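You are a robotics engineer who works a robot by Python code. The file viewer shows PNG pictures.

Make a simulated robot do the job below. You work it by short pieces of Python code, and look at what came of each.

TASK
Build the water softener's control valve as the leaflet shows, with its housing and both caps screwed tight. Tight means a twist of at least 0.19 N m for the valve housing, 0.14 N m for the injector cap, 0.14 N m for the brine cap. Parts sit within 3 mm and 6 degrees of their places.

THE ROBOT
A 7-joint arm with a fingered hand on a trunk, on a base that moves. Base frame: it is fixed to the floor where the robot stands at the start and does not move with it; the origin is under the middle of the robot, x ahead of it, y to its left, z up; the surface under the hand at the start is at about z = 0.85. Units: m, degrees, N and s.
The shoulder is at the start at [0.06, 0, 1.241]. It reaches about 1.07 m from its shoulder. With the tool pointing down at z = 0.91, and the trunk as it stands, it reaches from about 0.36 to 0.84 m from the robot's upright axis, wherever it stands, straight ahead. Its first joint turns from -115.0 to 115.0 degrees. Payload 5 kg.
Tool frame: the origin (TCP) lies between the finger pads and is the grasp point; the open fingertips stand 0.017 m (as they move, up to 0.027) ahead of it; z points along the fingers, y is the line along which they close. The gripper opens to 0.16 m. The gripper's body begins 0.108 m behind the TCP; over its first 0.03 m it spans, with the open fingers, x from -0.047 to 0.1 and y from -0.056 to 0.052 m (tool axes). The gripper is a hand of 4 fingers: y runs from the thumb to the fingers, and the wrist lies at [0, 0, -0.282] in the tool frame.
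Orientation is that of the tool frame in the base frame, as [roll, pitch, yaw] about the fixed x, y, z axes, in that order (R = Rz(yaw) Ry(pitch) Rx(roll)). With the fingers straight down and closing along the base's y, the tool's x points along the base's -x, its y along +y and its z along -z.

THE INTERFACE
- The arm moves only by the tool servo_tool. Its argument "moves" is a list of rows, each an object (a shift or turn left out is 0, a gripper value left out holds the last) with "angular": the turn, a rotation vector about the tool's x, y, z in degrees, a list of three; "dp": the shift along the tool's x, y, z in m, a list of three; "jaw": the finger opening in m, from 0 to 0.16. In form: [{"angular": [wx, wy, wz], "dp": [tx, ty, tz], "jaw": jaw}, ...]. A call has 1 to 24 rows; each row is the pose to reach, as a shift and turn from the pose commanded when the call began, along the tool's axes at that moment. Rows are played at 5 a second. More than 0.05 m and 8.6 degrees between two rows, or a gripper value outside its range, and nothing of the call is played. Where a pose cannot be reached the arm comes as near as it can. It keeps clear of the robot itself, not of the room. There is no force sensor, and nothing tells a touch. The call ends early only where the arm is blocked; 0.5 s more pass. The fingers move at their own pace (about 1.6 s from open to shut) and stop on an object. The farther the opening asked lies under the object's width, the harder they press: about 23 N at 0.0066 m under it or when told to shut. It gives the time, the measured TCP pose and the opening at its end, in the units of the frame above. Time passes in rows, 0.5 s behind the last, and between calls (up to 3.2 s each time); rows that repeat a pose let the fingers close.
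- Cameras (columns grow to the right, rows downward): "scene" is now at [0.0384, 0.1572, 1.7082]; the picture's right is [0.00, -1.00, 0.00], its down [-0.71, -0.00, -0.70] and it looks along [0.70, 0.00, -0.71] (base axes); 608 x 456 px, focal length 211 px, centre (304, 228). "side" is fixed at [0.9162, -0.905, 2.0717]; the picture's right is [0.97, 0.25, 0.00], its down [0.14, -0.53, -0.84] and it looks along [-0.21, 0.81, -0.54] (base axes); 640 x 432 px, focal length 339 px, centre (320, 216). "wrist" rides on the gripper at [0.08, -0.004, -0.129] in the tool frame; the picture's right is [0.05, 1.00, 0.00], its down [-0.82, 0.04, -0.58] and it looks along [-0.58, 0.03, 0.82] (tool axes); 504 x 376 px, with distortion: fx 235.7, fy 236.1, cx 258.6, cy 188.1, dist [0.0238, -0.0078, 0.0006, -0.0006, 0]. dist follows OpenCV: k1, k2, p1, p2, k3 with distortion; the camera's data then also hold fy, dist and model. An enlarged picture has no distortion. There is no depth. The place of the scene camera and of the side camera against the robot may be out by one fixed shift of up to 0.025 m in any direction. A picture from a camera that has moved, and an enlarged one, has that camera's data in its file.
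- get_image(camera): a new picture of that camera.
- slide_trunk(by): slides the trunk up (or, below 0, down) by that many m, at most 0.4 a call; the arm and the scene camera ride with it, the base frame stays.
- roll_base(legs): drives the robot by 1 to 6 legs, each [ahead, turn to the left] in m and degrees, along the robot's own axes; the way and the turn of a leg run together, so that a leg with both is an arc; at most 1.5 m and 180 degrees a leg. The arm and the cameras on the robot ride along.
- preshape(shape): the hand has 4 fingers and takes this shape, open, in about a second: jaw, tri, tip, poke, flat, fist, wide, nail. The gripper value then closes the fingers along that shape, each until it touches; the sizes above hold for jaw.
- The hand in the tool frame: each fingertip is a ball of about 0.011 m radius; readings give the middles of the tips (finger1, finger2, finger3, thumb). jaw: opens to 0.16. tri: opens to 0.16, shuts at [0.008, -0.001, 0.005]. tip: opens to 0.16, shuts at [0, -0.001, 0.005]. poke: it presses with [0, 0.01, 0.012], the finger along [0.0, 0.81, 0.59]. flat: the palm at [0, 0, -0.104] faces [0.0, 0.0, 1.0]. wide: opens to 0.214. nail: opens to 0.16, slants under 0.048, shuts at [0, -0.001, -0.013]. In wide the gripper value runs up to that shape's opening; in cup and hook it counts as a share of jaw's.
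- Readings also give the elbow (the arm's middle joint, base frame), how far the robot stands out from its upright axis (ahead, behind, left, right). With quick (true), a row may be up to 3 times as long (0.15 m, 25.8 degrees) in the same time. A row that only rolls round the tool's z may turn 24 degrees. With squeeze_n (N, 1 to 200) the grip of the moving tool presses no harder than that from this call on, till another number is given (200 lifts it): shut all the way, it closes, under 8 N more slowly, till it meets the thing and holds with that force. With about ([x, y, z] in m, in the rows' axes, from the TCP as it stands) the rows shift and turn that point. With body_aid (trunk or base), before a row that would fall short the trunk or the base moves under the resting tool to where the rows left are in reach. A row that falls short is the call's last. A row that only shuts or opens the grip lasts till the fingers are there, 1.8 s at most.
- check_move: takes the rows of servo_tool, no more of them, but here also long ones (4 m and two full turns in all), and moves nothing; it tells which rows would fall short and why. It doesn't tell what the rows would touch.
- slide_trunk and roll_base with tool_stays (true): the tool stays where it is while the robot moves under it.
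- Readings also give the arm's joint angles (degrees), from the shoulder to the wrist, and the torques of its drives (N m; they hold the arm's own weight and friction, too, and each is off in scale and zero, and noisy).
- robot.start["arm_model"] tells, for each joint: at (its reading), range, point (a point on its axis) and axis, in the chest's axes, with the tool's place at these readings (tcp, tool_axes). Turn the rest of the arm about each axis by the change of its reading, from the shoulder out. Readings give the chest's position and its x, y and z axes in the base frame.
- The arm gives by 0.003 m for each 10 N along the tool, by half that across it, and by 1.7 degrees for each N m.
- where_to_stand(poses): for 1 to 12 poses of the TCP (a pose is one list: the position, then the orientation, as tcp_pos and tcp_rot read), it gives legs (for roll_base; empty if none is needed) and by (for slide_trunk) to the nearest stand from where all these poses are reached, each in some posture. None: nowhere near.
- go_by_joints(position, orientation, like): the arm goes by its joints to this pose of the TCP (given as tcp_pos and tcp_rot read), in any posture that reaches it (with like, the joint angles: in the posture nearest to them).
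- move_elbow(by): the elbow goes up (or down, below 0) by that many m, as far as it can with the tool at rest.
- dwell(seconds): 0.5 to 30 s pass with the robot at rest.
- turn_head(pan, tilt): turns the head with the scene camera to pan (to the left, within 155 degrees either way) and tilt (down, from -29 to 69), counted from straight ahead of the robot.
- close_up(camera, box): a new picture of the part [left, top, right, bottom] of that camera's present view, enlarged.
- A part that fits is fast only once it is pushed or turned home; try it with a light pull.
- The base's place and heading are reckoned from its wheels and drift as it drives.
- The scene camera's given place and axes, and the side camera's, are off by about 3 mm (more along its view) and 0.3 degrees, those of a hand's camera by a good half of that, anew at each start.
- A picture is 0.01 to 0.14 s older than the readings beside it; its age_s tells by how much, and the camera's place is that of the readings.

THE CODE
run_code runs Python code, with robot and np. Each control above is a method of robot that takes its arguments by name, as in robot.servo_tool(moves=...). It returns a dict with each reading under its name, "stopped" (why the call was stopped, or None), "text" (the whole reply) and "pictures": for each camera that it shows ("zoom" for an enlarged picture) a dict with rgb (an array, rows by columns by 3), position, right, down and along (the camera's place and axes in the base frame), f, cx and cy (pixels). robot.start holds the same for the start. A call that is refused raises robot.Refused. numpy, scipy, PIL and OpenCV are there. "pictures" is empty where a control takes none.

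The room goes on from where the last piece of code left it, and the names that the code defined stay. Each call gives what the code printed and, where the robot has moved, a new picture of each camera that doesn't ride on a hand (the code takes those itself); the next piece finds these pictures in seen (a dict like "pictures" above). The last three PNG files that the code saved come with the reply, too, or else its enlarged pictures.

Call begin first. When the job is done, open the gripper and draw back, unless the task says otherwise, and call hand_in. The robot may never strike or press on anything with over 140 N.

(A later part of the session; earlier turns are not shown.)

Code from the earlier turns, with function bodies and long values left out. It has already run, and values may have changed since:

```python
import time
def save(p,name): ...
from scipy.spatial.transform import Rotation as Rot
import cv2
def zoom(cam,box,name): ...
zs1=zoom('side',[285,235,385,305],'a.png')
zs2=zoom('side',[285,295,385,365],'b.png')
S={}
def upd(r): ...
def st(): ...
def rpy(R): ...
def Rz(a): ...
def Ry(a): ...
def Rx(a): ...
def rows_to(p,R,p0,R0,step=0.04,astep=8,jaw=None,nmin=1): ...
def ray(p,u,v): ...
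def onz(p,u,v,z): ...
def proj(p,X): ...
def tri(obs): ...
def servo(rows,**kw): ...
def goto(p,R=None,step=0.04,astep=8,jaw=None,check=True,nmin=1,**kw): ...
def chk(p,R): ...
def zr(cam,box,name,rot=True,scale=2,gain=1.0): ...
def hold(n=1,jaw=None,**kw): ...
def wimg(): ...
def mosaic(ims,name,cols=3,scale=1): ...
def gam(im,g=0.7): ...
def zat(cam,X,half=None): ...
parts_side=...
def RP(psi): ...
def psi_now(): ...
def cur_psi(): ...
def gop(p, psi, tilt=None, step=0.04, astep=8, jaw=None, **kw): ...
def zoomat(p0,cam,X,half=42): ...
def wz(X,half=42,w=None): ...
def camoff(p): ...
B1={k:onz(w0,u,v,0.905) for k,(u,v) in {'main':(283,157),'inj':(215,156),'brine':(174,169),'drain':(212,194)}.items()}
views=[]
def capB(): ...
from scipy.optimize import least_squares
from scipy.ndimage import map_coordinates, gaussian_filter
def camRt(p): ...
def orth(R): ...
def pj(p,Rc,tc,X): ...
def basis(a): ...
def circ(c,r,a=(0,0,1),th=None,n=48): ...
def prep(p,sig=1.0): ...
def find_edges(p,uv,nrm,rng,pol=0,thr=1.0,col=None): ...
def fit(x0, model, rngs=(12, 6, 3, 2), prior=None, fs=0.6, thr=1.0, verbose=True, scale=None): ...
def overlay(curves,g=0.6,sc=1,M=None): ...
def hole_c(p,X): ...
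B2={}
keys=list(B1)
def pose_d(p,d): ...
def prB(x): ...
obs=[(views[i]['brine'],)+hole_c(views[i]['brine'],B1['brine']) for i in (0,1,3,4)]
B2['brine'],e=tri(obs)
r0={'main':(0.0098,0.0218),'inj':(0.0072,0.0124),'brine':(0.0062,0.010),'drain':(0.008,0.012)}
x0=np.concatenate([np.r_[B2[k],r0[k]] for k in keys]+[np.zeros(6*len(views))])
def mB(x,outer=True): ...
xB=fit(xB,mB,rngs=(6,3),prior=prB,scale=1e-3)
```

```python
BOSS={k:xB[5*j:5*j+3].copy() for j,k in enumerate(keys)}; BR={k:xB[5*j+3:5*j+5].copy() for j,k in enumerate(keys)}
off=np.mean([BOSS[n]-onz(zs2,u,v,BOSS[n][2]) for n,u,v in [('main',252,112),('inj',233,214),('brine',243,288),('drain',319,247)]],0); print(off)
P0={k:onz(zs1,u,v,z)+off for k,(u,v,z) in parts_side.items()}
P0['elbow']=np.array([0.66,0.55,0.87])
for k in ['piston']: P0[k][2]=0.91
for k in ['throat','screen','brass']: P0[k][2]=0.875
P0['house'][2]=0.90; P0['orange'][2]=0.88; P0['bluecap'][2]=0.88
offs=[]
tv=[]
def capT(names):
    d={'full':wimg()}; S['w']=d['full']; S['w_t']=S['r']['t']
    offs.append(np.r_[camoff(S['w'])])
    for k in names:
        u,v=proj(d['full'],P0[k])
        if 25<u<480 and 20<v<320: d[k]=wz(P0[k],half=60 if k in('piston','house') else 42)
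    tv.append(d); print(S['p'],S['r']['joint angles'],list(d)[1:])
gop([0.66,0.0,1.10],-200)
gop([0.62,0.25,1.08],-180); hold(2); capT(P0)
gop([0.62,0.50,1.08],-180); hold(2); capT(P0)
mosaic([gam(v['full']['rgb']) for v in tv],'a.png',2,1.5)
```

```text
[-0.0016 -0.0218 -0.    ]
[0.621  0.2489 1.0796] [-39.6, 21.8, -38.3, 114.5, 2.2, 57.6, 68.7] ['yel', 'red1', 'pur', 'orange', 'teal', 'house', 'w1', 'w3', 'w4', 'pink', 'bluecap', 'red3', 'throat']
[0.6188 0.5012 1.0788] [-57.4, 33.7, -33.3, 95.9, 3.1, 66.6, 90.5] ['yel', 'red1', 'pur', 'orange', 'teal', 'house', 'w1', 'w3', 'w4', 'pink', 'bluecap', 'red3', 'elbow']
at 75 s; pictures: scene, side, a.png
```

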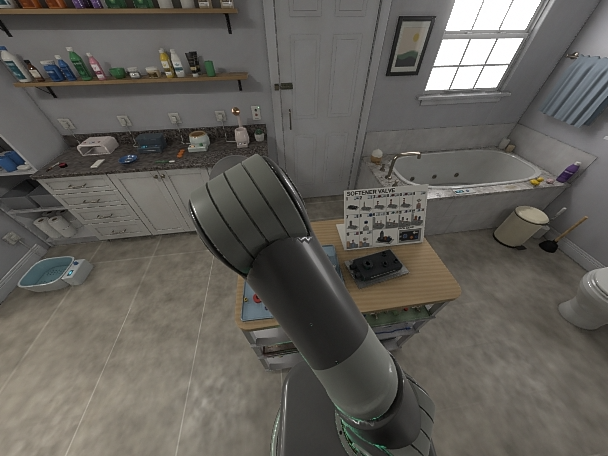

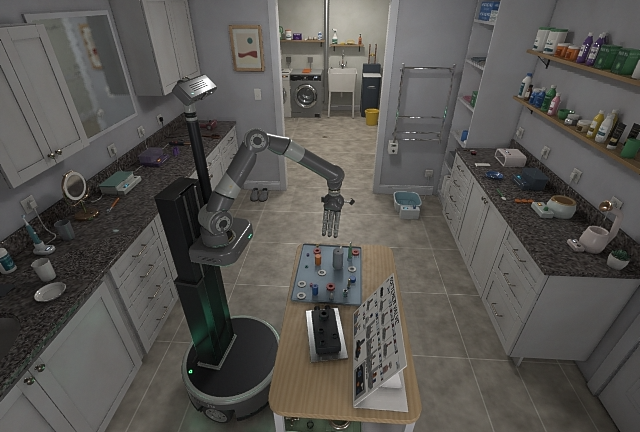

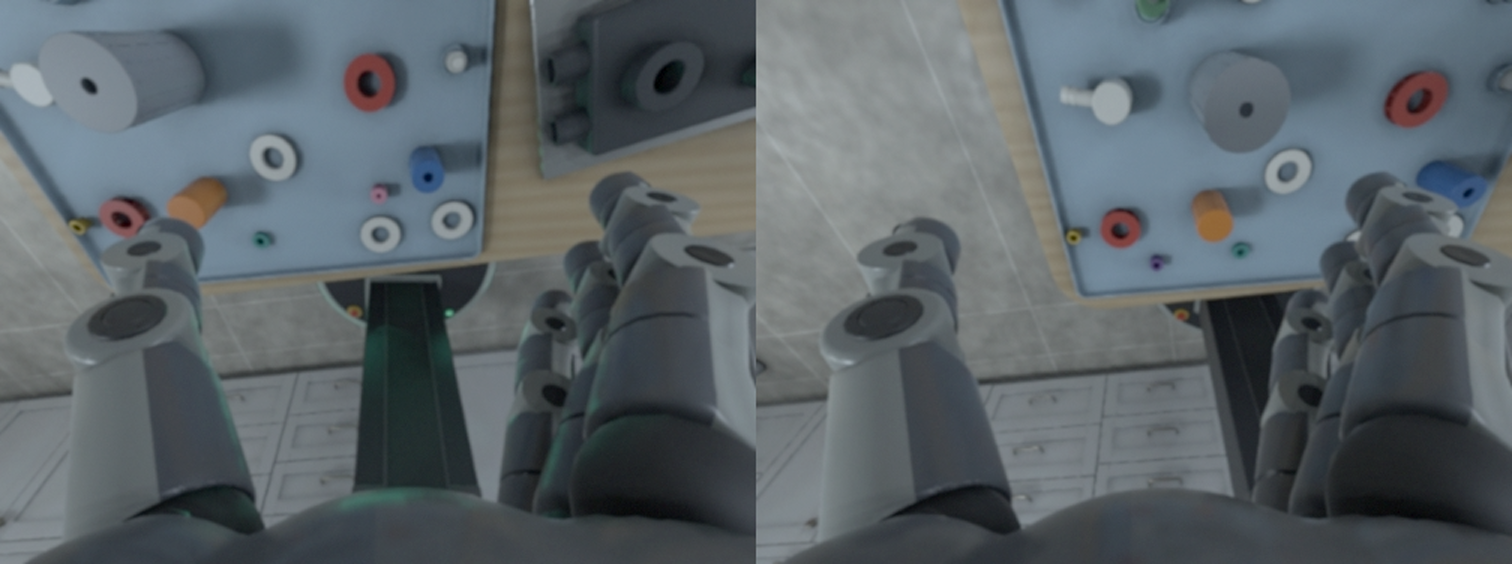

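```python
gop([0.62,0.60,1.04],-90); hold(2); capT(P0)
gop([0.68,0.40,1.04],-90); hold(2); capT(P0)
gop([0.55,0.50,1.04],0); hold(2); capT(P0)
gop([0.46,0.48,1.00],0); hold(2); capT(P0)
gop([0.46,0.28,1.00],0); hold(2); capT(P0)
gop([0.62,0.28,1.00],0); hold(2); capT(P0)
gop([0.62,0.2,1.04],0); gop([0.66,0.20,1.00],45); hold(2); capT(P0)
mosaic([gam(v['full']['rgb']) for v in tv[2:]],'a.png',3,1)
```

```text
[0.6182 0.6006 1.0405] [-46.2, 41.2, -8.9, 82.9, -11.4, 66.7, 19.1] ['yel', 'red1', 'pur', 'orange', 'teal', 'house', 'piston', 'red2', 'w1', 'w2', 'w3', 'w4', 'pink', 'bluecap', 'red3', 'throat', 'screen', 'brass', 'knob', 'elbow']
[0.68   0.3996 1.0374] [-27.9, 33.9, -9.7, 96.3, -8.4, 58.9, 1.5] ['orange', 'teal', 'house', 'w1', 'w2', 'w3', 'w4', 'pink', 'bluecap', 'red3', 'throat', 'screen', 'brass', 'knob']
[0.5504 0.5    1.0398] [-27.8, 26.5, 11.0, 108.7, -20.8, 52.9, -59.4] ['yel', 'red1', 'pur', 'orange', 'teal', 'house', 'piston', 'red2', 'w1', 'w2', 'w3', 'pink', 'bluecap', 'red3', 'throat', 'screen', 'brass', 'knob', 'elbow']
[0.4579 0.4798 0.9997] [-31.7, 22.0, 12.2, 124.4, -18.3, 39.6, -48.5] ['yel', 'red1', 'pur', 'orange', 'teal', 'house', 'piston', 'red2', 'w1', 'w2', 'w3', 'pink', 'bluecap', 'red3', 'throat', 'screen', 'brass', 'knob', 'elbow']
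[0.4628 0.2776 1.0021] [-7.1, 10.9, 9.4, 141.6, -12.0, 32.5, -76.7] ['red1', 'pur', 'orange', 'teal', 'house', 'piston', 'red2', 'w1', 'w2', 'w3', 'w4', 'pink', 'bluecap', 'red3', 'throat', 'screen', 'brass', 'knob', 'elbow']
[0.6176 0.2836 1.0023] [-5.5, 26.5, 6.2, 116.1, -16.1, 43.5, -84.5] ['orange', 'house', 'piston', 'red2', 'w1', 'w2', 'pink', 'bluecap', 'red3', 'throat', 'screen', 'brass', 'knob', 'elbow']
[0.6573 0.2014 0.9989] [11.4, 30.6, 14.8, 110.5, -24.3, 47.2, -134.2] ['red1', 'orange', 'teal', 'house', 'piston', 'red2', 'w1', 'w2', 'w3', 'pink', 'bluecap', 'red3', 'throat', 'screen', 'brass', 'knob', 'elbow']
at 95 s; pictures: scene, side, a.png
```

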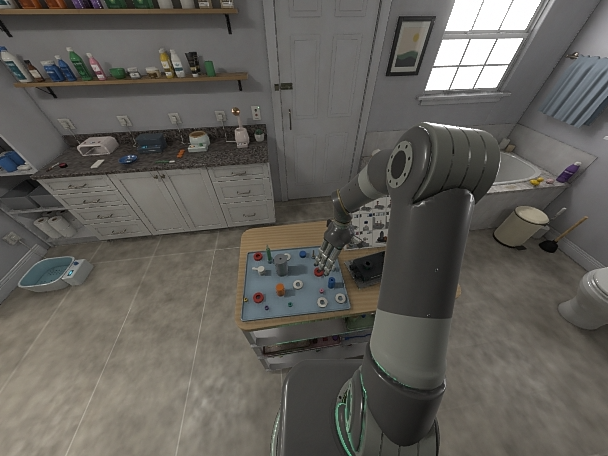

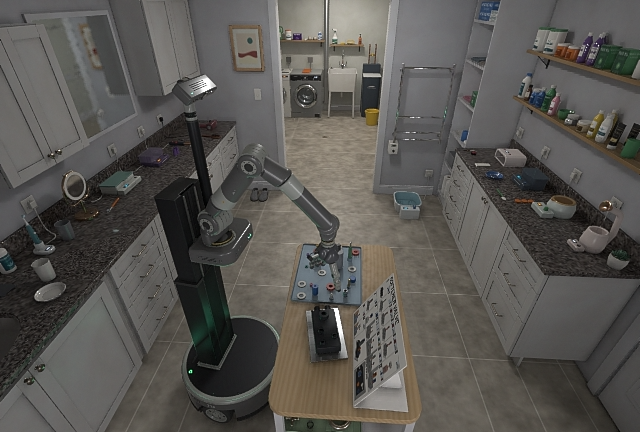

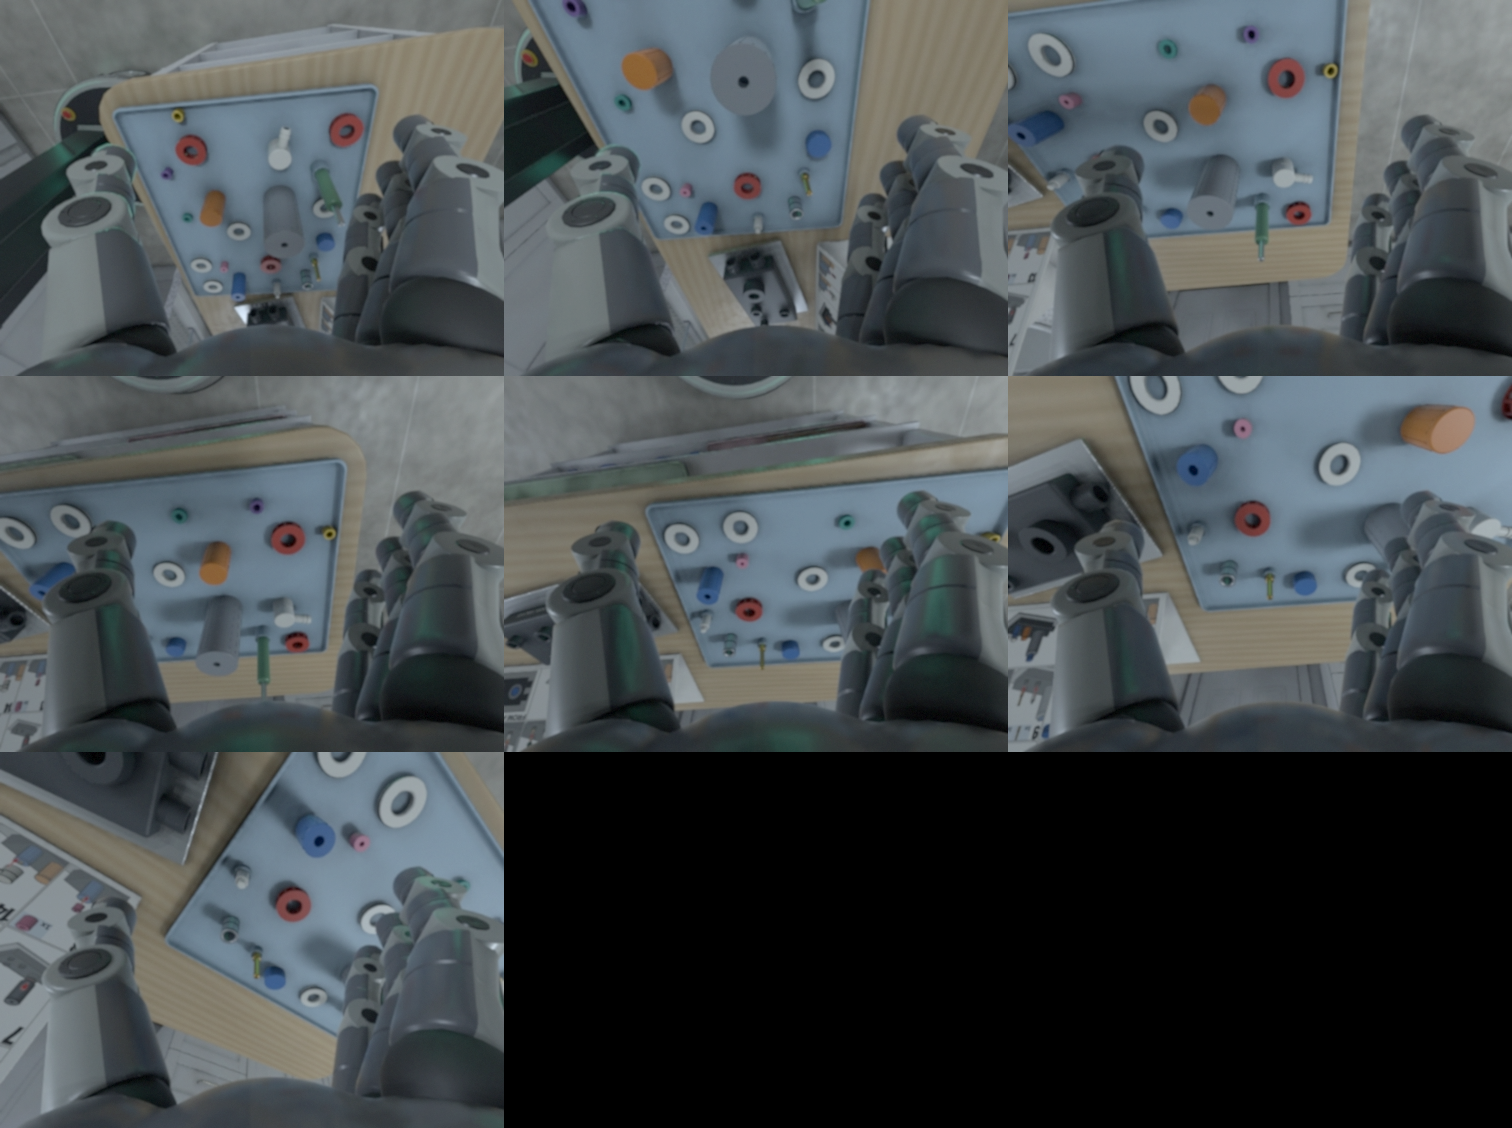

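```python
def upr(im): return im[::-1,::-1]
sel=[('piston',4),('piston',5),('piston',2),('house',5),('house',4),('elbow',5),('elbow',4),('elbow',2),('knob',7),('knob',8),('orange',5),('bluecap',6)]
mosaic([upr(gam(tv[i][k]['rgb'])) for k,i in sel],'a.png',4,0.9)
sel=[('throat',7),('throat',8),('throat',6),('brass',7),('brass',8),('screen',7),('screen',8),('screen',3),('red3',7),('red3',6),('w1',5),('w2',7)]
mosaic([upr(gam(tv[i][k]['rgb'])) for k,i in sel],'b.png',4,0.9)
sel=[('yel',4),('yel',5),('yel',2),('yel',1),('pur',5),('pur',2),('teal',5),('teal',6),('teal',3),('pink',6),('pink',8),('pink',3)]
mosaic([upr(gam(tv[i][k]['rgb'])) for k,i in sel],'c.png',4,0.9)
```

```text
at 95 s; pictures: a.png, b.png, c.png
```

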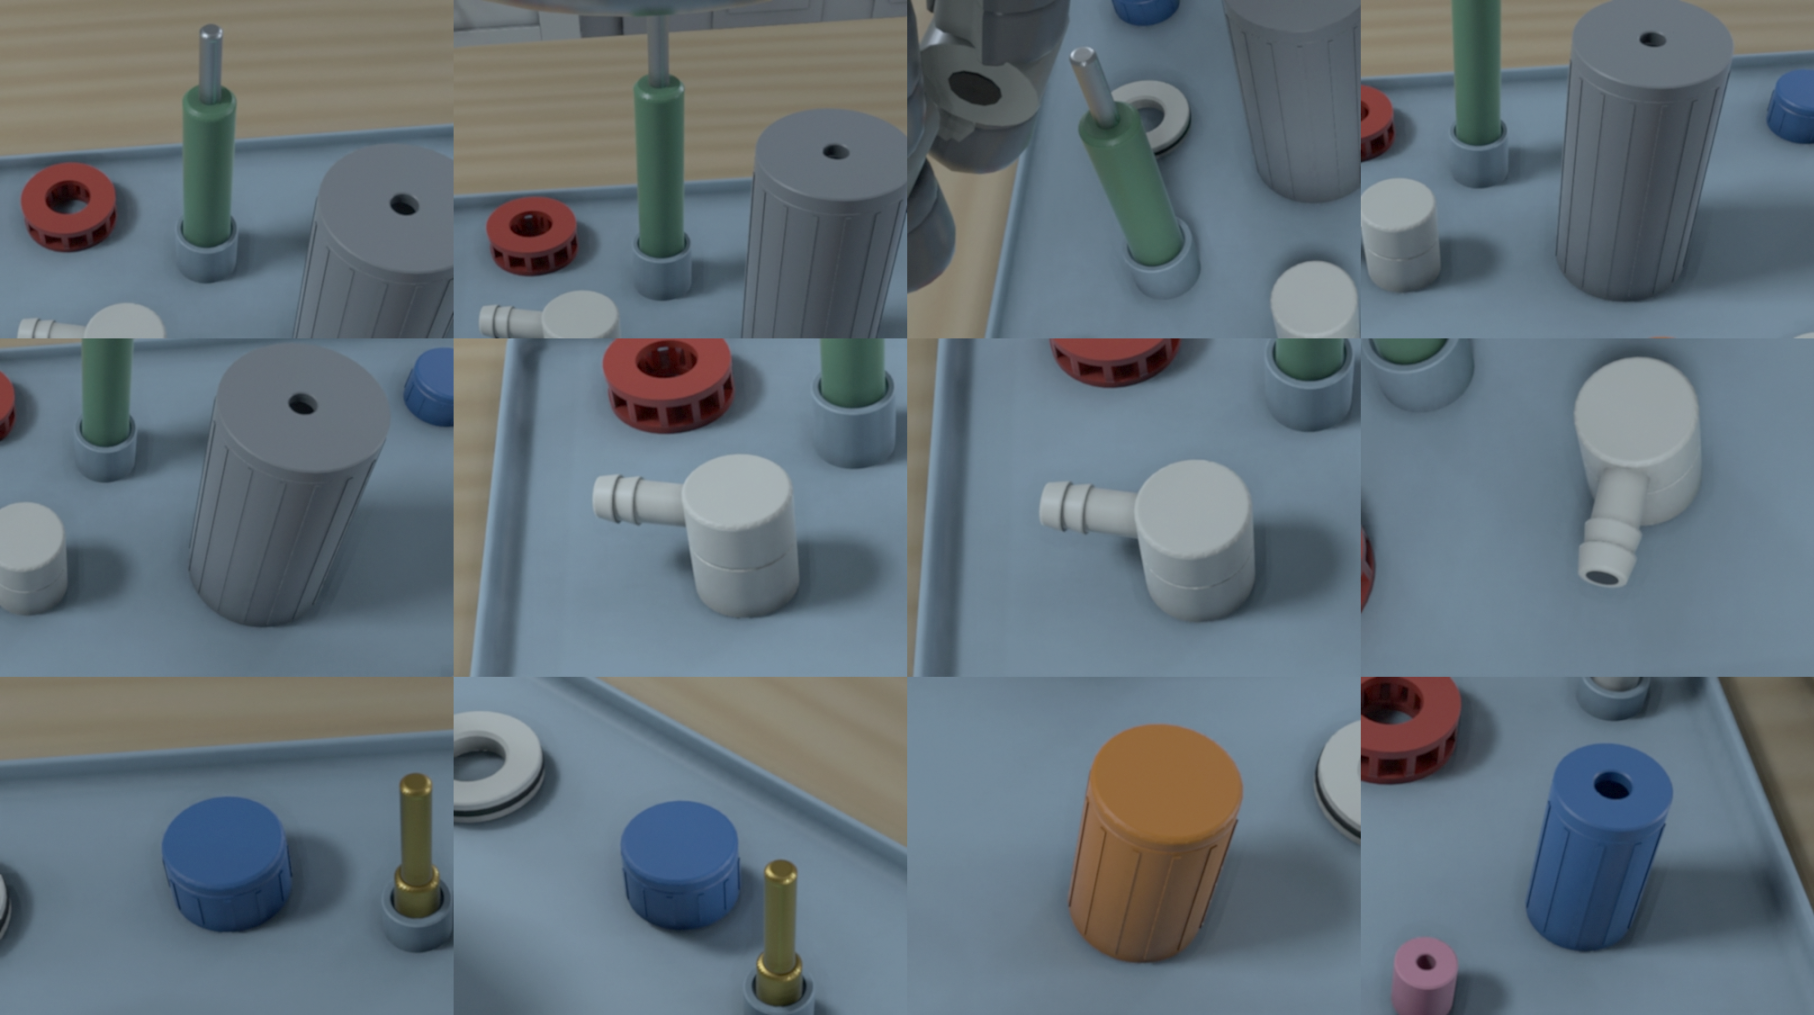

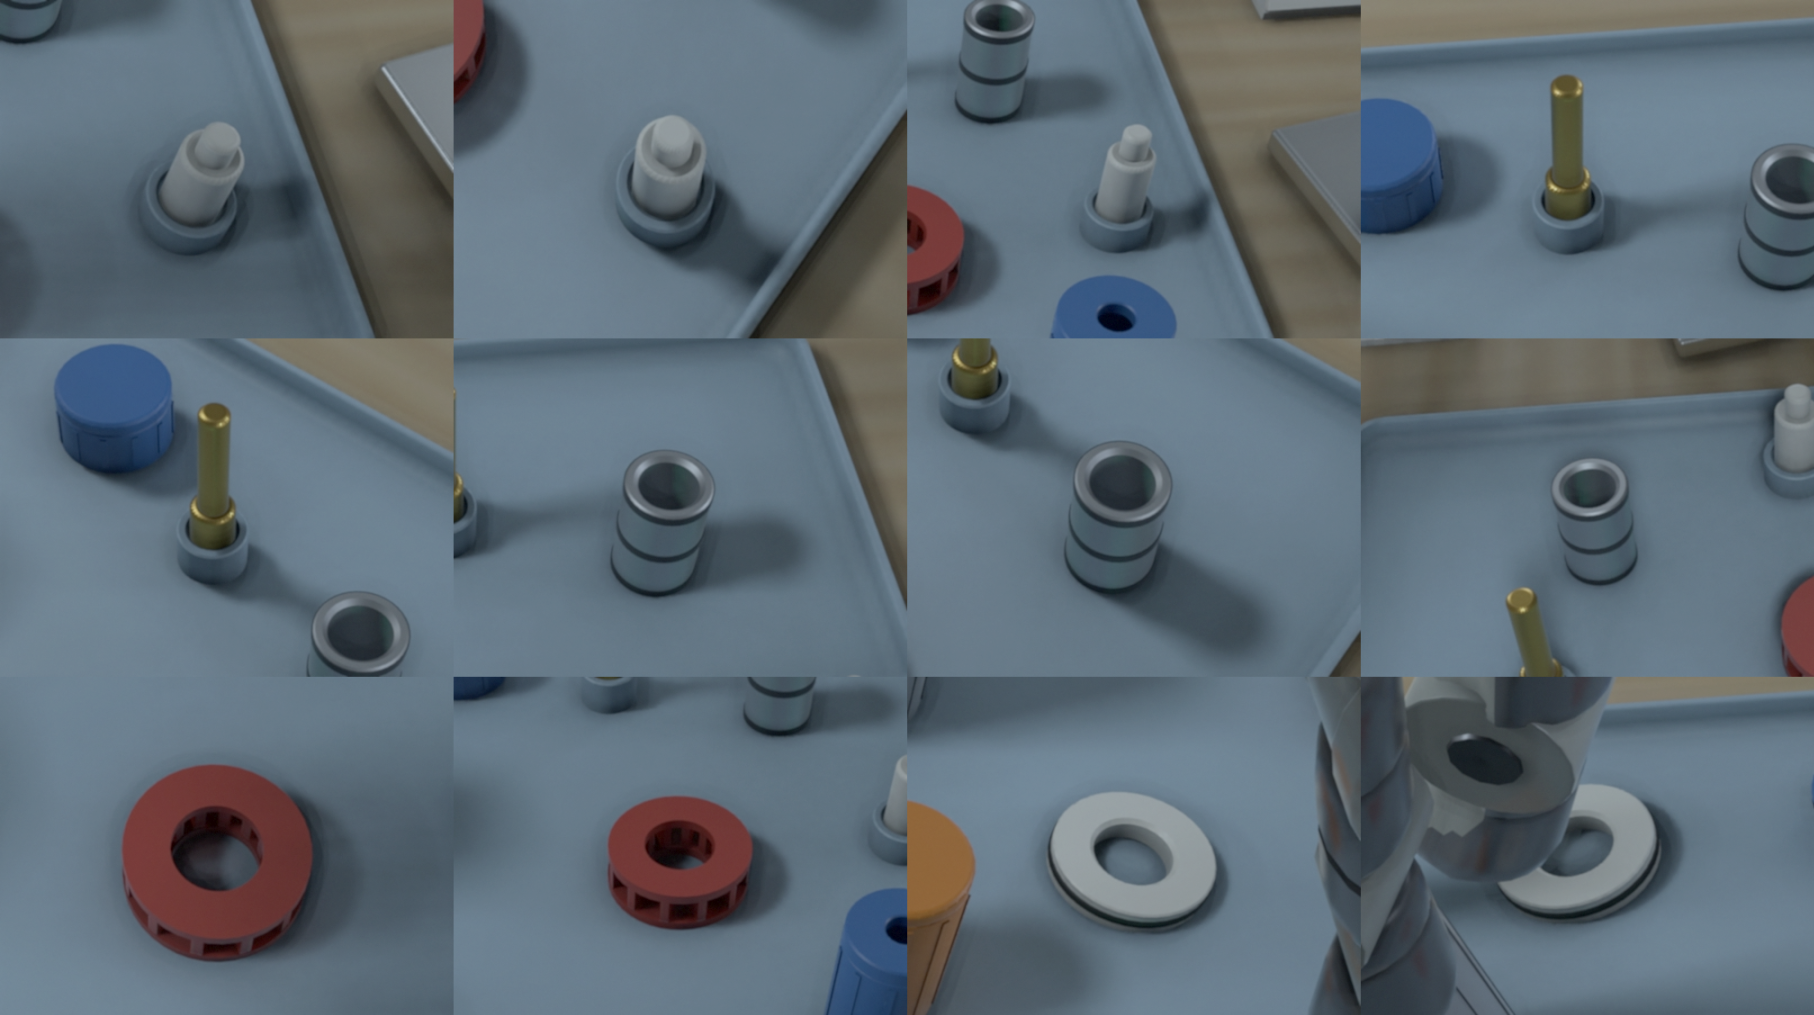

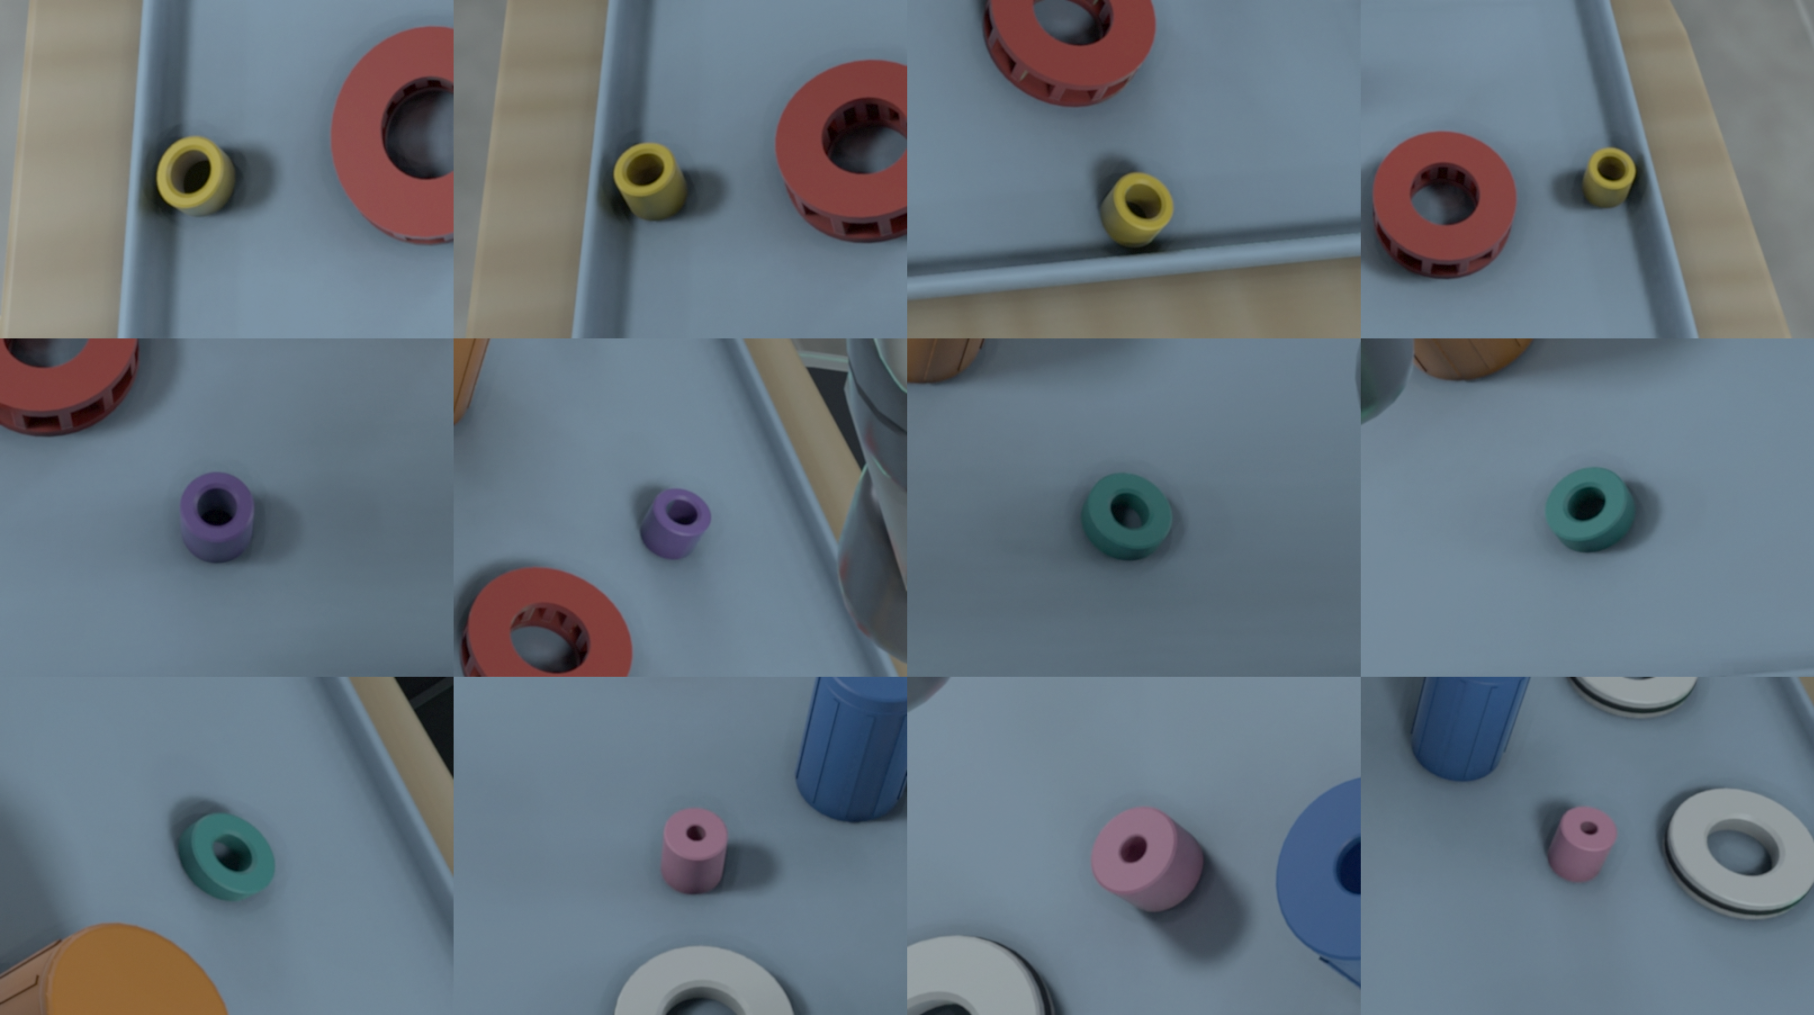

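```python
CB=np.array([-0.0012,-0.0003,-0.0002])   # wrist camera rotation bias
def cam(p):
    if p.get('cam','wrist')=='wrist': return pose_d(p,np.r_[0,0,0,CB])
    return pose_d(p,CAMD[p['cam']])
CAMD={'side':np.r_[-off*0+off,0,0,0],'scene':np.zeros(6)}
def cyl_curves(p,Rc,tc,c,a,r,z0,z1,rho=0.0008,top=True,bot=True,sides=True,n=24,ns=10,o=None,zs=None):
    # silhouette of a round-edged cylinder on axis a through c, from z0 to z1
    o=o or {}; a=np.asarray(a,float); out=[]
    v=tc-(c+a*(z0+z1)/2); vh=v-a*(v@a); D=np.linalg.norm(vh); e1=vh/D; e2=np.cross(a,e1)
    t0=np.arccos(min(0.95,r/D))
    def rim(z,th,sg):
        er=np.cos(th)[:,None]*e1+np.sin(th)[:,None]*e2
        Q=c+a*(z-sg*rho)+(r-rho)*er; V=tc-Q
        ph=np.arctan2(-(V*er).sum(1),V@a); nn=np.cos(ph)[:,None]*er+np.sin(ph)[:,None]*a
        return Q+rho*nn, -np.sin(th)[:,None]*e1+np.cos(th)[:,None]*e2
    if top: P,T=rim(z1,np.linspace(t0+0.08,2*np.pi-t0-0.08,n),1); out.append((p,Rc,tc,P,T,o))
    if bot: P,T=rim(z0,np.linspace(-t0+0.08,t0-0.08,n),-1); out.append((p,Rc,tc,P,T,o))
    if sides:
        zz=np.linspace(*(zs or (z0+rho*1.5,z1-rho*1.5)),ns)
        for sg in (1,-1):
            P=c+zz[:,None]*a+r*(np.cos(t0)*e1+sg*np.sin(t0)*e2); out.append((p,Rc,tc,P,np.tile(sg*a,(ns,1)),o))
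    return out
def part_curves(p,Rc,tc,name,c,a,d):
    kind=KIND[name]; a=np.asarray(a,float)
    if kind=='cyl':   # r,h,(ri)
        out=cyl_curves(p,Rc,tc,c,a,d[0],0,d[1],ns=int(np.clip(DIM0[name][1]/0.002,2,16)))
        if len(d)>2:
            P,T=circ(c+a*(d[1]-HC.get(name,0.0008)),d[2],a,n=32); out.append((p,Rc,tc,P,T,{'pol':1}))
        return out
    if kind=='pin':   # r,h,r2,h2
        z0=S.get('pin_z0',SOCK[name]+0.002)
        out=cyl_curves(p,Rc,tc,c,a,d[0],0,d[1],rho=0.0012,top=False,bot=S.get('pin_bot',False),zs=(z0,d[1]-0.002),ns=14)
        tp=cyl_curves(p,Rc,tc,c,a,d[0],0,d[1],rho=0.0012,bot=False,sides=False)[0]
        k=np.r_[0:6,18:24]; out.append(tp[:3]+(tp[3][k],tp[4][k],tp[5]))
        out+=cyl_curves(p,Rc,tc,c,a,d[2],d[1],d[3],rho=0.001,bot=False,ns=8,n=14)
        return out
KIND={k:'cyl' for k in P0}; KIND.update(piston='pin',throat='pin',brass='pin')
SOCK={'piston':0.024,'throat':0.010,'brass':0.012}; HC={'red1':0,'red2':0,'red3':0}
DIM0={'piston':[9,98,4,125],'throat':[6,32,3.5,40],'brass':[5,22,3.5,62],'house':[25,95,4.7],'knob':[15,18],'orange':[15,50],'bluecap':[13,48,4],'screen':[10,34,7],'yel':[6,14,4],'pur':[6.5,12,4],'teal':[8,7,4],'pink':[7,15,2],'elbow':[14,34]}
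for k in ['w1','w2','w3','w4']: DIM0[k]=[20,6,10]
for k in ['red1','red2','red3']: DIM0[k]=[20,13,10]
DIM0={k:np.array(v)/1000 for k,v in DIM0.items()}
fm=np.zeros((376,504),np.uint8)
cv2.fillPoly(fm,[np.array([[85,140],[140,140],[145,230],[180,345],[260,320],[335,340],[335,290],[352,195],[378,160],[392,108],[460,120],[504,160],[504,376],[35,376],[42,215],[68,160]])],1)
def vis(v,k,X):
    u,w=proj(v['full'],X); 
    return all(0<=int(w+dy)<376 and 0<=int(u+dx)<504 and not fm[int(w+dy),int(u+dx)] for dx in(-8,8) for dy in (-8,8))
def score(curves):
    s=0;n=0
    for (p,Rc,tc,P,T,o) in curves:
        uv=pj(p,Rc,tc,P); t=pj(p,Rc,tc,P+1e-5*T)-uv; t/=np.linalg.norm(t,axis=1,keepdims=True)+1e-12; nr=np.stack([-t[:,1],t[:,0]],1)
        if 'F3' not in p: p['F3']=cv2.GaussianBlur(np.sqrt(p['rgb'].astype(np.float32)/255)*255,(0,0),2.5)
        def smp(q): return cv2.remap(p['F3'],(q[None,:,0]-0.5).astype(np.float32),(q[None,:,1]-0.5).astype(np.float32),cv2.INTER_LINEAR,borderMode=cv2.BORDER_REPLICATE)[0]
        g=smp(uv+2*nr)-smp(uv-2*nr)
        g=np.maximum(0,g.mean(1)*o['pol']) if o.get('pol') else np.linalg.norm(g,axis=1)/1.73
        s+=np.minimum(g,15).sum(); n+=len(g)
    return s/n
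from scipy.optimize import minimize
ZT=0.853
POS={};DIM={};PV={}
def fit_part(k,xy0,dim0,search=0.006):
    pics=[v[k] for v in tv if k in v and vis(v,k,P0[k]) and np.linalg.norm(v[k]['position']-P0[k])<0.42]
    cams=[cam(p) for p in pics]; PV[k]=pics
    def m0(x): return sum([part_curves(p,Rc,tc,k,x[:3],(0,0,1),x[3:]) for p,(Rc,tc) in zip(pics,cams)],[])
    g=np.arange(-search,search+1e-6,0.001)
    best=max([(score(m0(np.r_[xy0[0]+dx,xy0[1]+dy,ZT,dim0])),dx,dy) for dx in g for dy in g])
    x=np.r_[xy0[0]+best[1],xy0[1]+best[2],ZT,dim0]; nd=len(x)
    x00=np.r_[x,np.zeros(3*len(pics))]
    def m1(x): return sum([part_curves(p,Rc,tc+x[nd+3*i:nd+3*i+3],k,x[:3],(0,0,1),x[3:nd]) for i,(p,(Rc,tc)) in enumerate(zip(pics,cams))],[])
    pr=lambda x: np.r_[x[nd:]/0.0004,(x[2]-ZT)/(0.0001 if KIND[k]=='pin' else 0.003),(x[:nd]-x00[:nd])/0.02]
    x=fit(x00,m1,rngs=(14,9,5,3),prior=pr,scale=1e-3,verbose=False)
    POS[k]=x[:3]; DIM[k]=x[3:nd]; print(k,len(pics),POS[k],np.round(DIM[k]*1000,2),np.round(S['q'],2))
    return overlay(m1(x),M=S['M'])
t0=time.time(); OV={}
for k in ['w1','w3','w4','w2','red1','red2','red3','pink','yel','pur','teal']:
    OV[k]=fit_part(k,P0[k],DIM0[k])
print(time.time()-t0)
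mosaic([upr(OV[k][-1]) for k in OV],'a.png',4,0.8)
```

```text
w1 7 [0.5937 0.3608 0.8584] [21.32  2.99 10.34] [0.95 0.24 1.  ]
w3 5 [0.5163 0.255  0.8587] [21.31  2.94 10.36] [0.92 0.28 0.96]
w4 2 [0.5366 0.1789 0.8589] [21.33  2.74 10.29] [0.95 0.22 1.  ]
w2 4 [0.7408 0.4279 0.858 ] [21.35  3.03 10.34] [0.63 0.28 0.94]
red1 4 [0.5247 0.5237 0.8526] [21.3  14.31 10.32] [0.88 0.26 0.9 ]
red2 2 [0.7361 0.5664 0.8537] [21.22 14.31 10.26] [0.88 0.26 0.86]
red3 6 [0.6608 0.2695 0.8538] [21.27 14.33 10.32] [0.88 0.29 0.87]
pink 6 [0.5646 0.2583 0.8539] [ 7.96 17.57  2.37] [0.9  0.28 0.95]
yel 4 [0.5134 0.5739 0.853 ] [ 7.06 13.9   4.23] [0.9  0.26 0.98]
pur 4 [0.4821 0.4805 0.8482] [ 6.09 17.22  4.2 ] [0.46 0.44 0.67]
teal 5 [0.5024 0.3873 0.8532] [9.27 8.13 4.26] [0.91 0.17 0.98]
23.86626625061035
at 95 s; pictures: a.png
```

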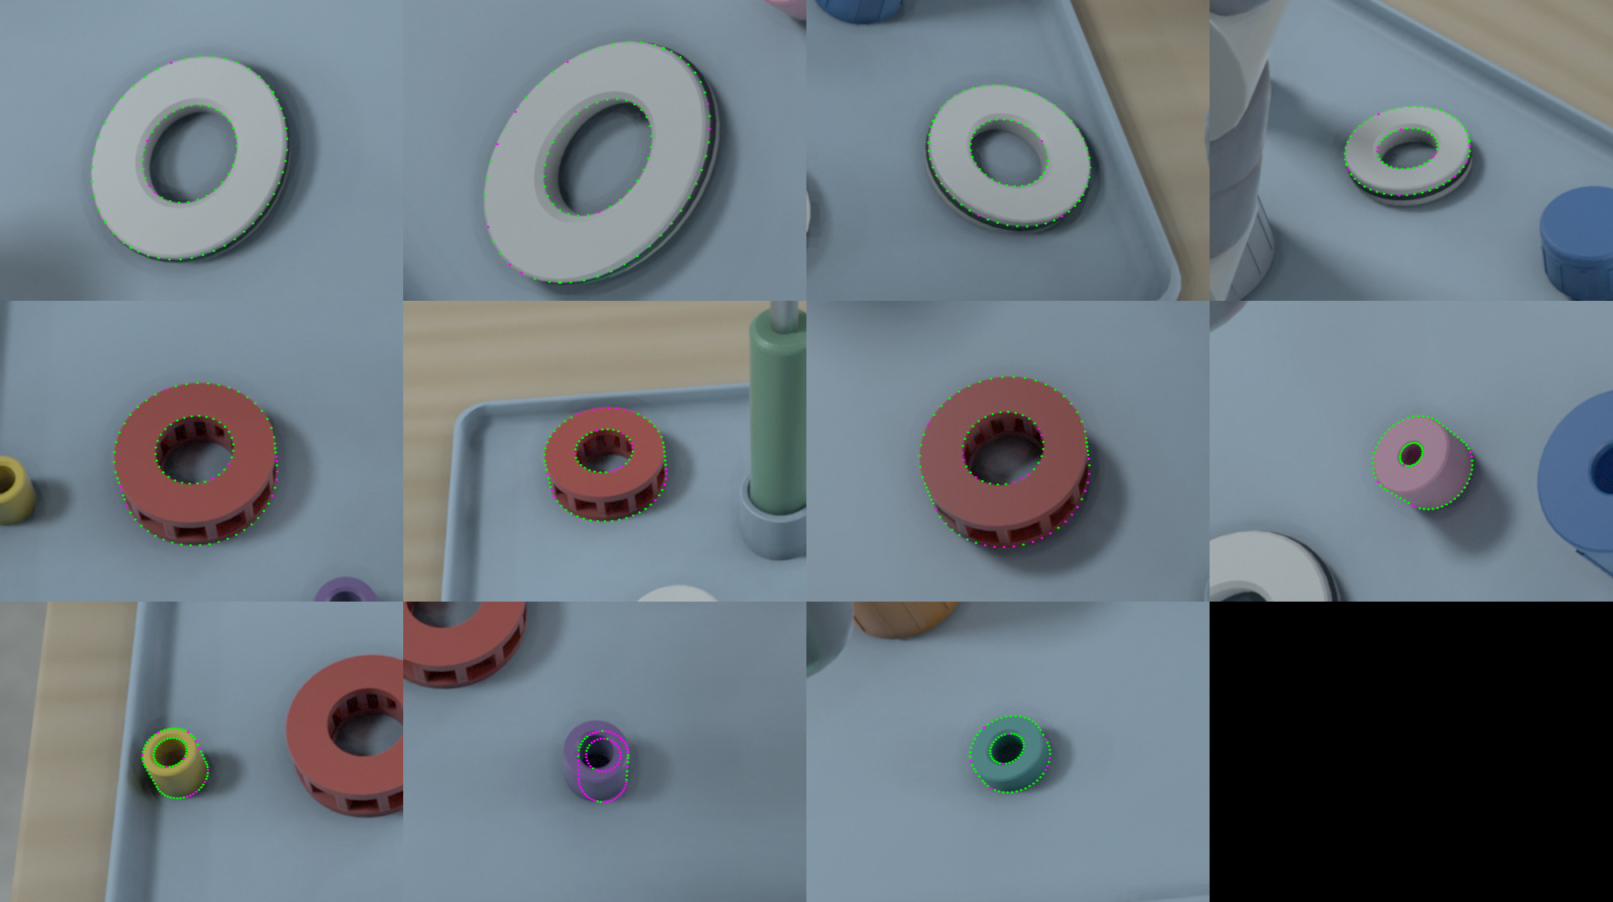

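```python
ZT=0.8534
DIM0['pur']=np.array([7.5,14,4.2])/1000
for k,v in {'piston':[9.7,105,4,135],'throat':[6.7,34,3.7,42],'brass':[5.6,24,3.7,66],'house':[27,104,4.7],'knob':[16,19],'orange':[16.5,53],'bluecap':[14,52,4.4],'screen':[10.7,36,7.5],'elbow':[15,37]}.items(): DIM0[k]=np.array(v)/1000
# first guesses of tops by hand from the mosaics (upright, 0.9 scale)
def mo(k,i,u,v,col,row): # mosaic coords -> picture coords
    return (tv[i][k],504-(u/0.9-col*504),376-(v/0.9-row*376))
T={'piston':[mo('piston',4,211,31,0,0),mo('piston',2,1083,55,2,0)],
'house':[mo('house',5,1652,39,3,0),mo('house',4,303,404,0,1)],
'elbow':[mo('elbow',5,737,492,1,1),mo('elbow',4,1193,508,2,1),mo('elbow',2,1637,412,3,1)],
'knob':[mo('knob',7,225,840,0,2),mo('knob',8,680,840,1,2)],
'throat':[mo('throat',7,221,136,0,0),mo('throat',8,673,131,1,0),mo('throat',6,1136,134,2,0)],
'brass':[mo('brass',7,1567,84,3,0),mo('brass',8,214,412,0,1)],
'screen':[mo('screen',7,668,483,1,1),mo('screen',8,1122,479,2,1),mo('screen',3,1590,486,3,1)]}
TOP={}
for k,o in T.items(): TOP[k],e=tri(o); print(k,TOP[k],TOP[k][2]-ZT,e)
```

```text
piston [0.7143 0.503  0.9773] 0.12389162398786868 [array([ 0.9, -1.6]), array([1.3, 1.7])]
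house [0.6621 0.4385 0.9533] 0.09986334850903733 [array([-1.1,  0.3]), array([ 1.2, -0.2])]
elbow [0.6493 0.5313 0.887 ] 0.033634298051956835 [array([0.4, 0.3]), array([ 1.1, -2.3]), array([1.8, 1.6])]
knob [0.7593 0.3493 0.8709] 0.017501088514478735 [array([-0.1, -0.8]), array([-0.2,  0.7])]
throat [0.6817 0.2008 0.889 ] 0.03558510833946327 [array([-3.7, -1.4]), array([-1.2, -0.6]), array([3.5, 0.6])]
brass [0.7487 0.2969 0.9073] 0.05387390878982412 [array([-0.2, -0.9]), array([-0.2,  0.8])]
screen [0.7396 0.2388 0.8876] 0.03417268040685295 [array([-5.2, -0.3]), array([3.5, 1.9]), array([ 1.5, -1.8])]
at 95 s; pictures: none, as the robot has not moved
```

```python
for k,v in {'piston':[9.5,96,4,124],'throat':[6.5,28,3.7,36],'brass':[5.5,20,3.7,54],'house':[27,100,4.7],'knob':[16,18],'orange':[16.5,50],'bluecap':[14,50,4.4],'screen':[10.5,34,7.5],'elbow':[15,34]}.items(): DIM0[k]=np.array(v)/1000
P0['elbow']=np.array([0.6493,0.5313,0.87])
TOP['pur']=np.array([0.4825,0.482,0]);TOP['orange']=P0['orange'];TOP['bluecap']=P0['bluecap']
OV2={}
for k in ['pur','piston','throat','brass','house','knob','orange','bluecap','screen','elbow']:
    OV2[k]=fit_part(k,TOP[k],DIM0[k],search=0.005 if k in('orange','bluecap') else 0.002)
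mosaic([upr(OV2[k][-1]) for k in OV2]+[upr(OV2['piston'][0]),upr(OV2['house'][3])],'a.png',4,0.9)
```

```text
pur 4 [0.4829 0.4815 0.8526] [ 7.97 14.11  4.22] [0.91 0.2  0.96]
piston 3 [0.7145 0.5028 0.8534] [  9.7   93.42   3.9  124.16] [0.8  0.27 0.86]
throat 5 [0.6806 0.2003 0.8534] [ 7.06 30.12  4.03 37.93] [0.9  0.17 0.96]
brass 3 [0.7468 0.2958 0.8534] [ 5.94 22.21  3.78 56.28] [0.78 0.4  0.75]
house 6 [0.6608 0.4387 0.8528] [ 27.48 102.39   4.57] [0.81 0.36 0.76]
knob 3 [0.7573 0.3479 0.8543] [16.38 19.52] [0.91 0.24 0.86]
orange 6 [0.5537 0.4329 0.8536] [16.87 52.34] [0.89 0.36 0.82]
bluecap 5 [0.5963 0.2155 0.8539] [14.4  50.33  4.57] [0.89 0.41 0.76]
screen 3 [0.7396 0.2385 0.8544] [11.25 33.42  7.57] [0.83 0.4  0.73]
elbow 4 [0.6494 0.531  0.8528] [15.54 35.47] [0.85 0.27 0.89]
at 95 s; pictures: a.png
```

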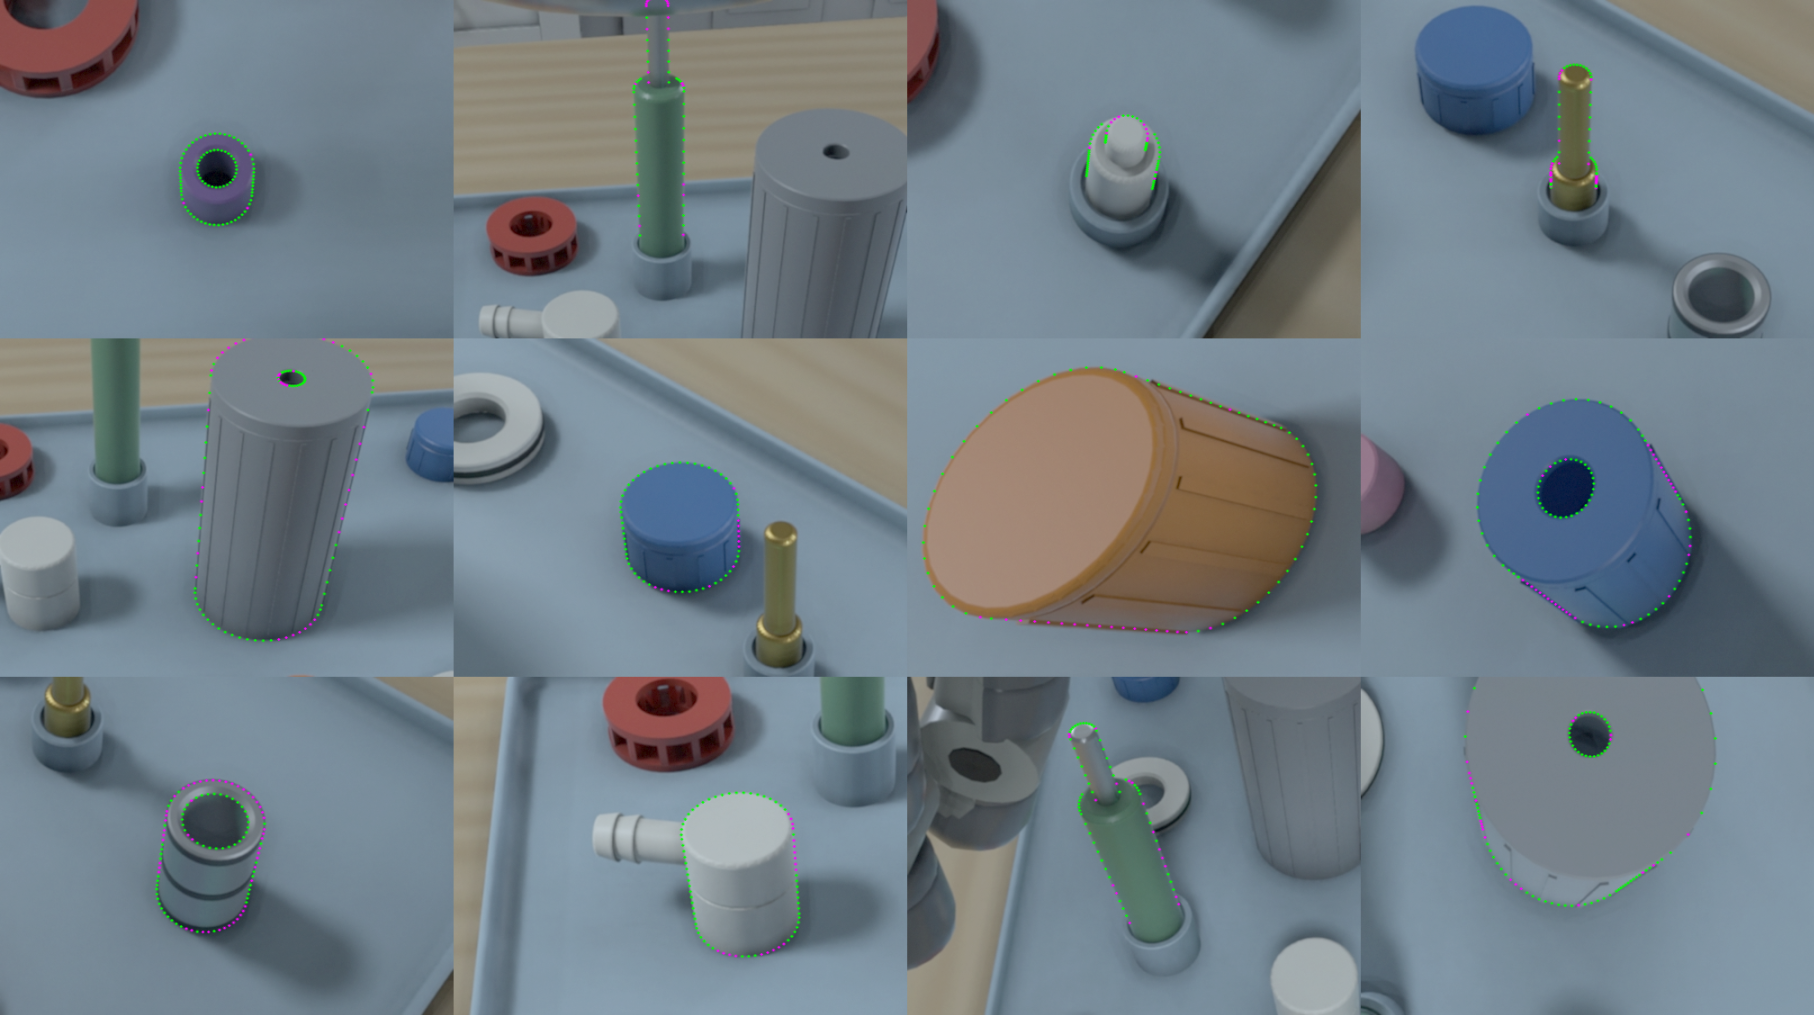

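```python
O=np.array(offs); print(O.mean(0),O.std(0))
gop([0.60,0.12,1.06],0)
upd(robot.preshape(shape='tip'))
def tips(): 
    f=np.array(S['r']['fingertips']); return 'gap %.4f f2 %s th %s idle %s'%(S['r']['finger_gap'],f[1],f[3],f[[0,2],1])
ims=[]
def fz(half=60): 
    return wz(S['p']+S['R']@[0,0,0.0],half)
for j,n in [(0.04,2),(None,1),(None,1),(0.015,2),(None,1),(None,1),(0.03,1),(None,1),(0.02,1)]:
    r=hold(n,jaw=j); print(r['t'],j,tips()); ims.append(upr(gam(fz()['rgb'])))
mosaic(ims,'a.png',3)
```

```text
[  0.0807  -0.0041  -0.1282 -28.1583 -26.6828  84.075 ] [0.001  0.0018 0.0008 0.0559 0.0829 0.0637]
101.2 0.04 gap 0.0404 f2 [-0.0003  0.0305  0.0062] th [-0.0004 -0.033   0.004 ] idle [0.1217 0.1215]
101.5 None gap 0.0404 f2 [-0.0003  0.0305  0.0062] th [-0.0004 -0.033   0.004 ] idle [0.1217 0.1221]
101.8 None gap 0.0404 f2 [-0.0003  0.0305  0.0062] th [-0.0004 -0.033   0.004 ] idle [0.1217 0.1221]
103.1 0.015 gap 0.0142 f2 [-0.0007  0.0171  0.0059] th [ 0.     -0.0198  0.0039] idle [0.1214 0.1199]
103.6 None gap 0.0155 f2 [0.0002 0.0175 0.0062] th [ 0.     -0.0198  0.0039] idle [0.1238 0.1244]
103.9 None gap 0.0155 f2 [0.0002 0.0175 0.0062] th [ 0.     -0.0198  0.0039] idle [0.1249 0.1244]
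104.7 0.03 gap 0.0308 f2 [-0.0001  0.0265  0.0068] th [-0.0002 -0.0289  0.0048] idle [0.1249 0.1244]
105.0 None gap 0.0308 f2 [-0.0001  0.0265  0.0068] th [-0.0002 -0.0289  0.0048] idle [0.1249 0.1244]
106.1 0.02 gap 0.0202 f2 [-0.0001  0.0181  0.0048] th [ 0.0002 -0.0211  0.0031] idle [0.1244 0.1242]
at 106 s; pictures: scene, side, a.png
```

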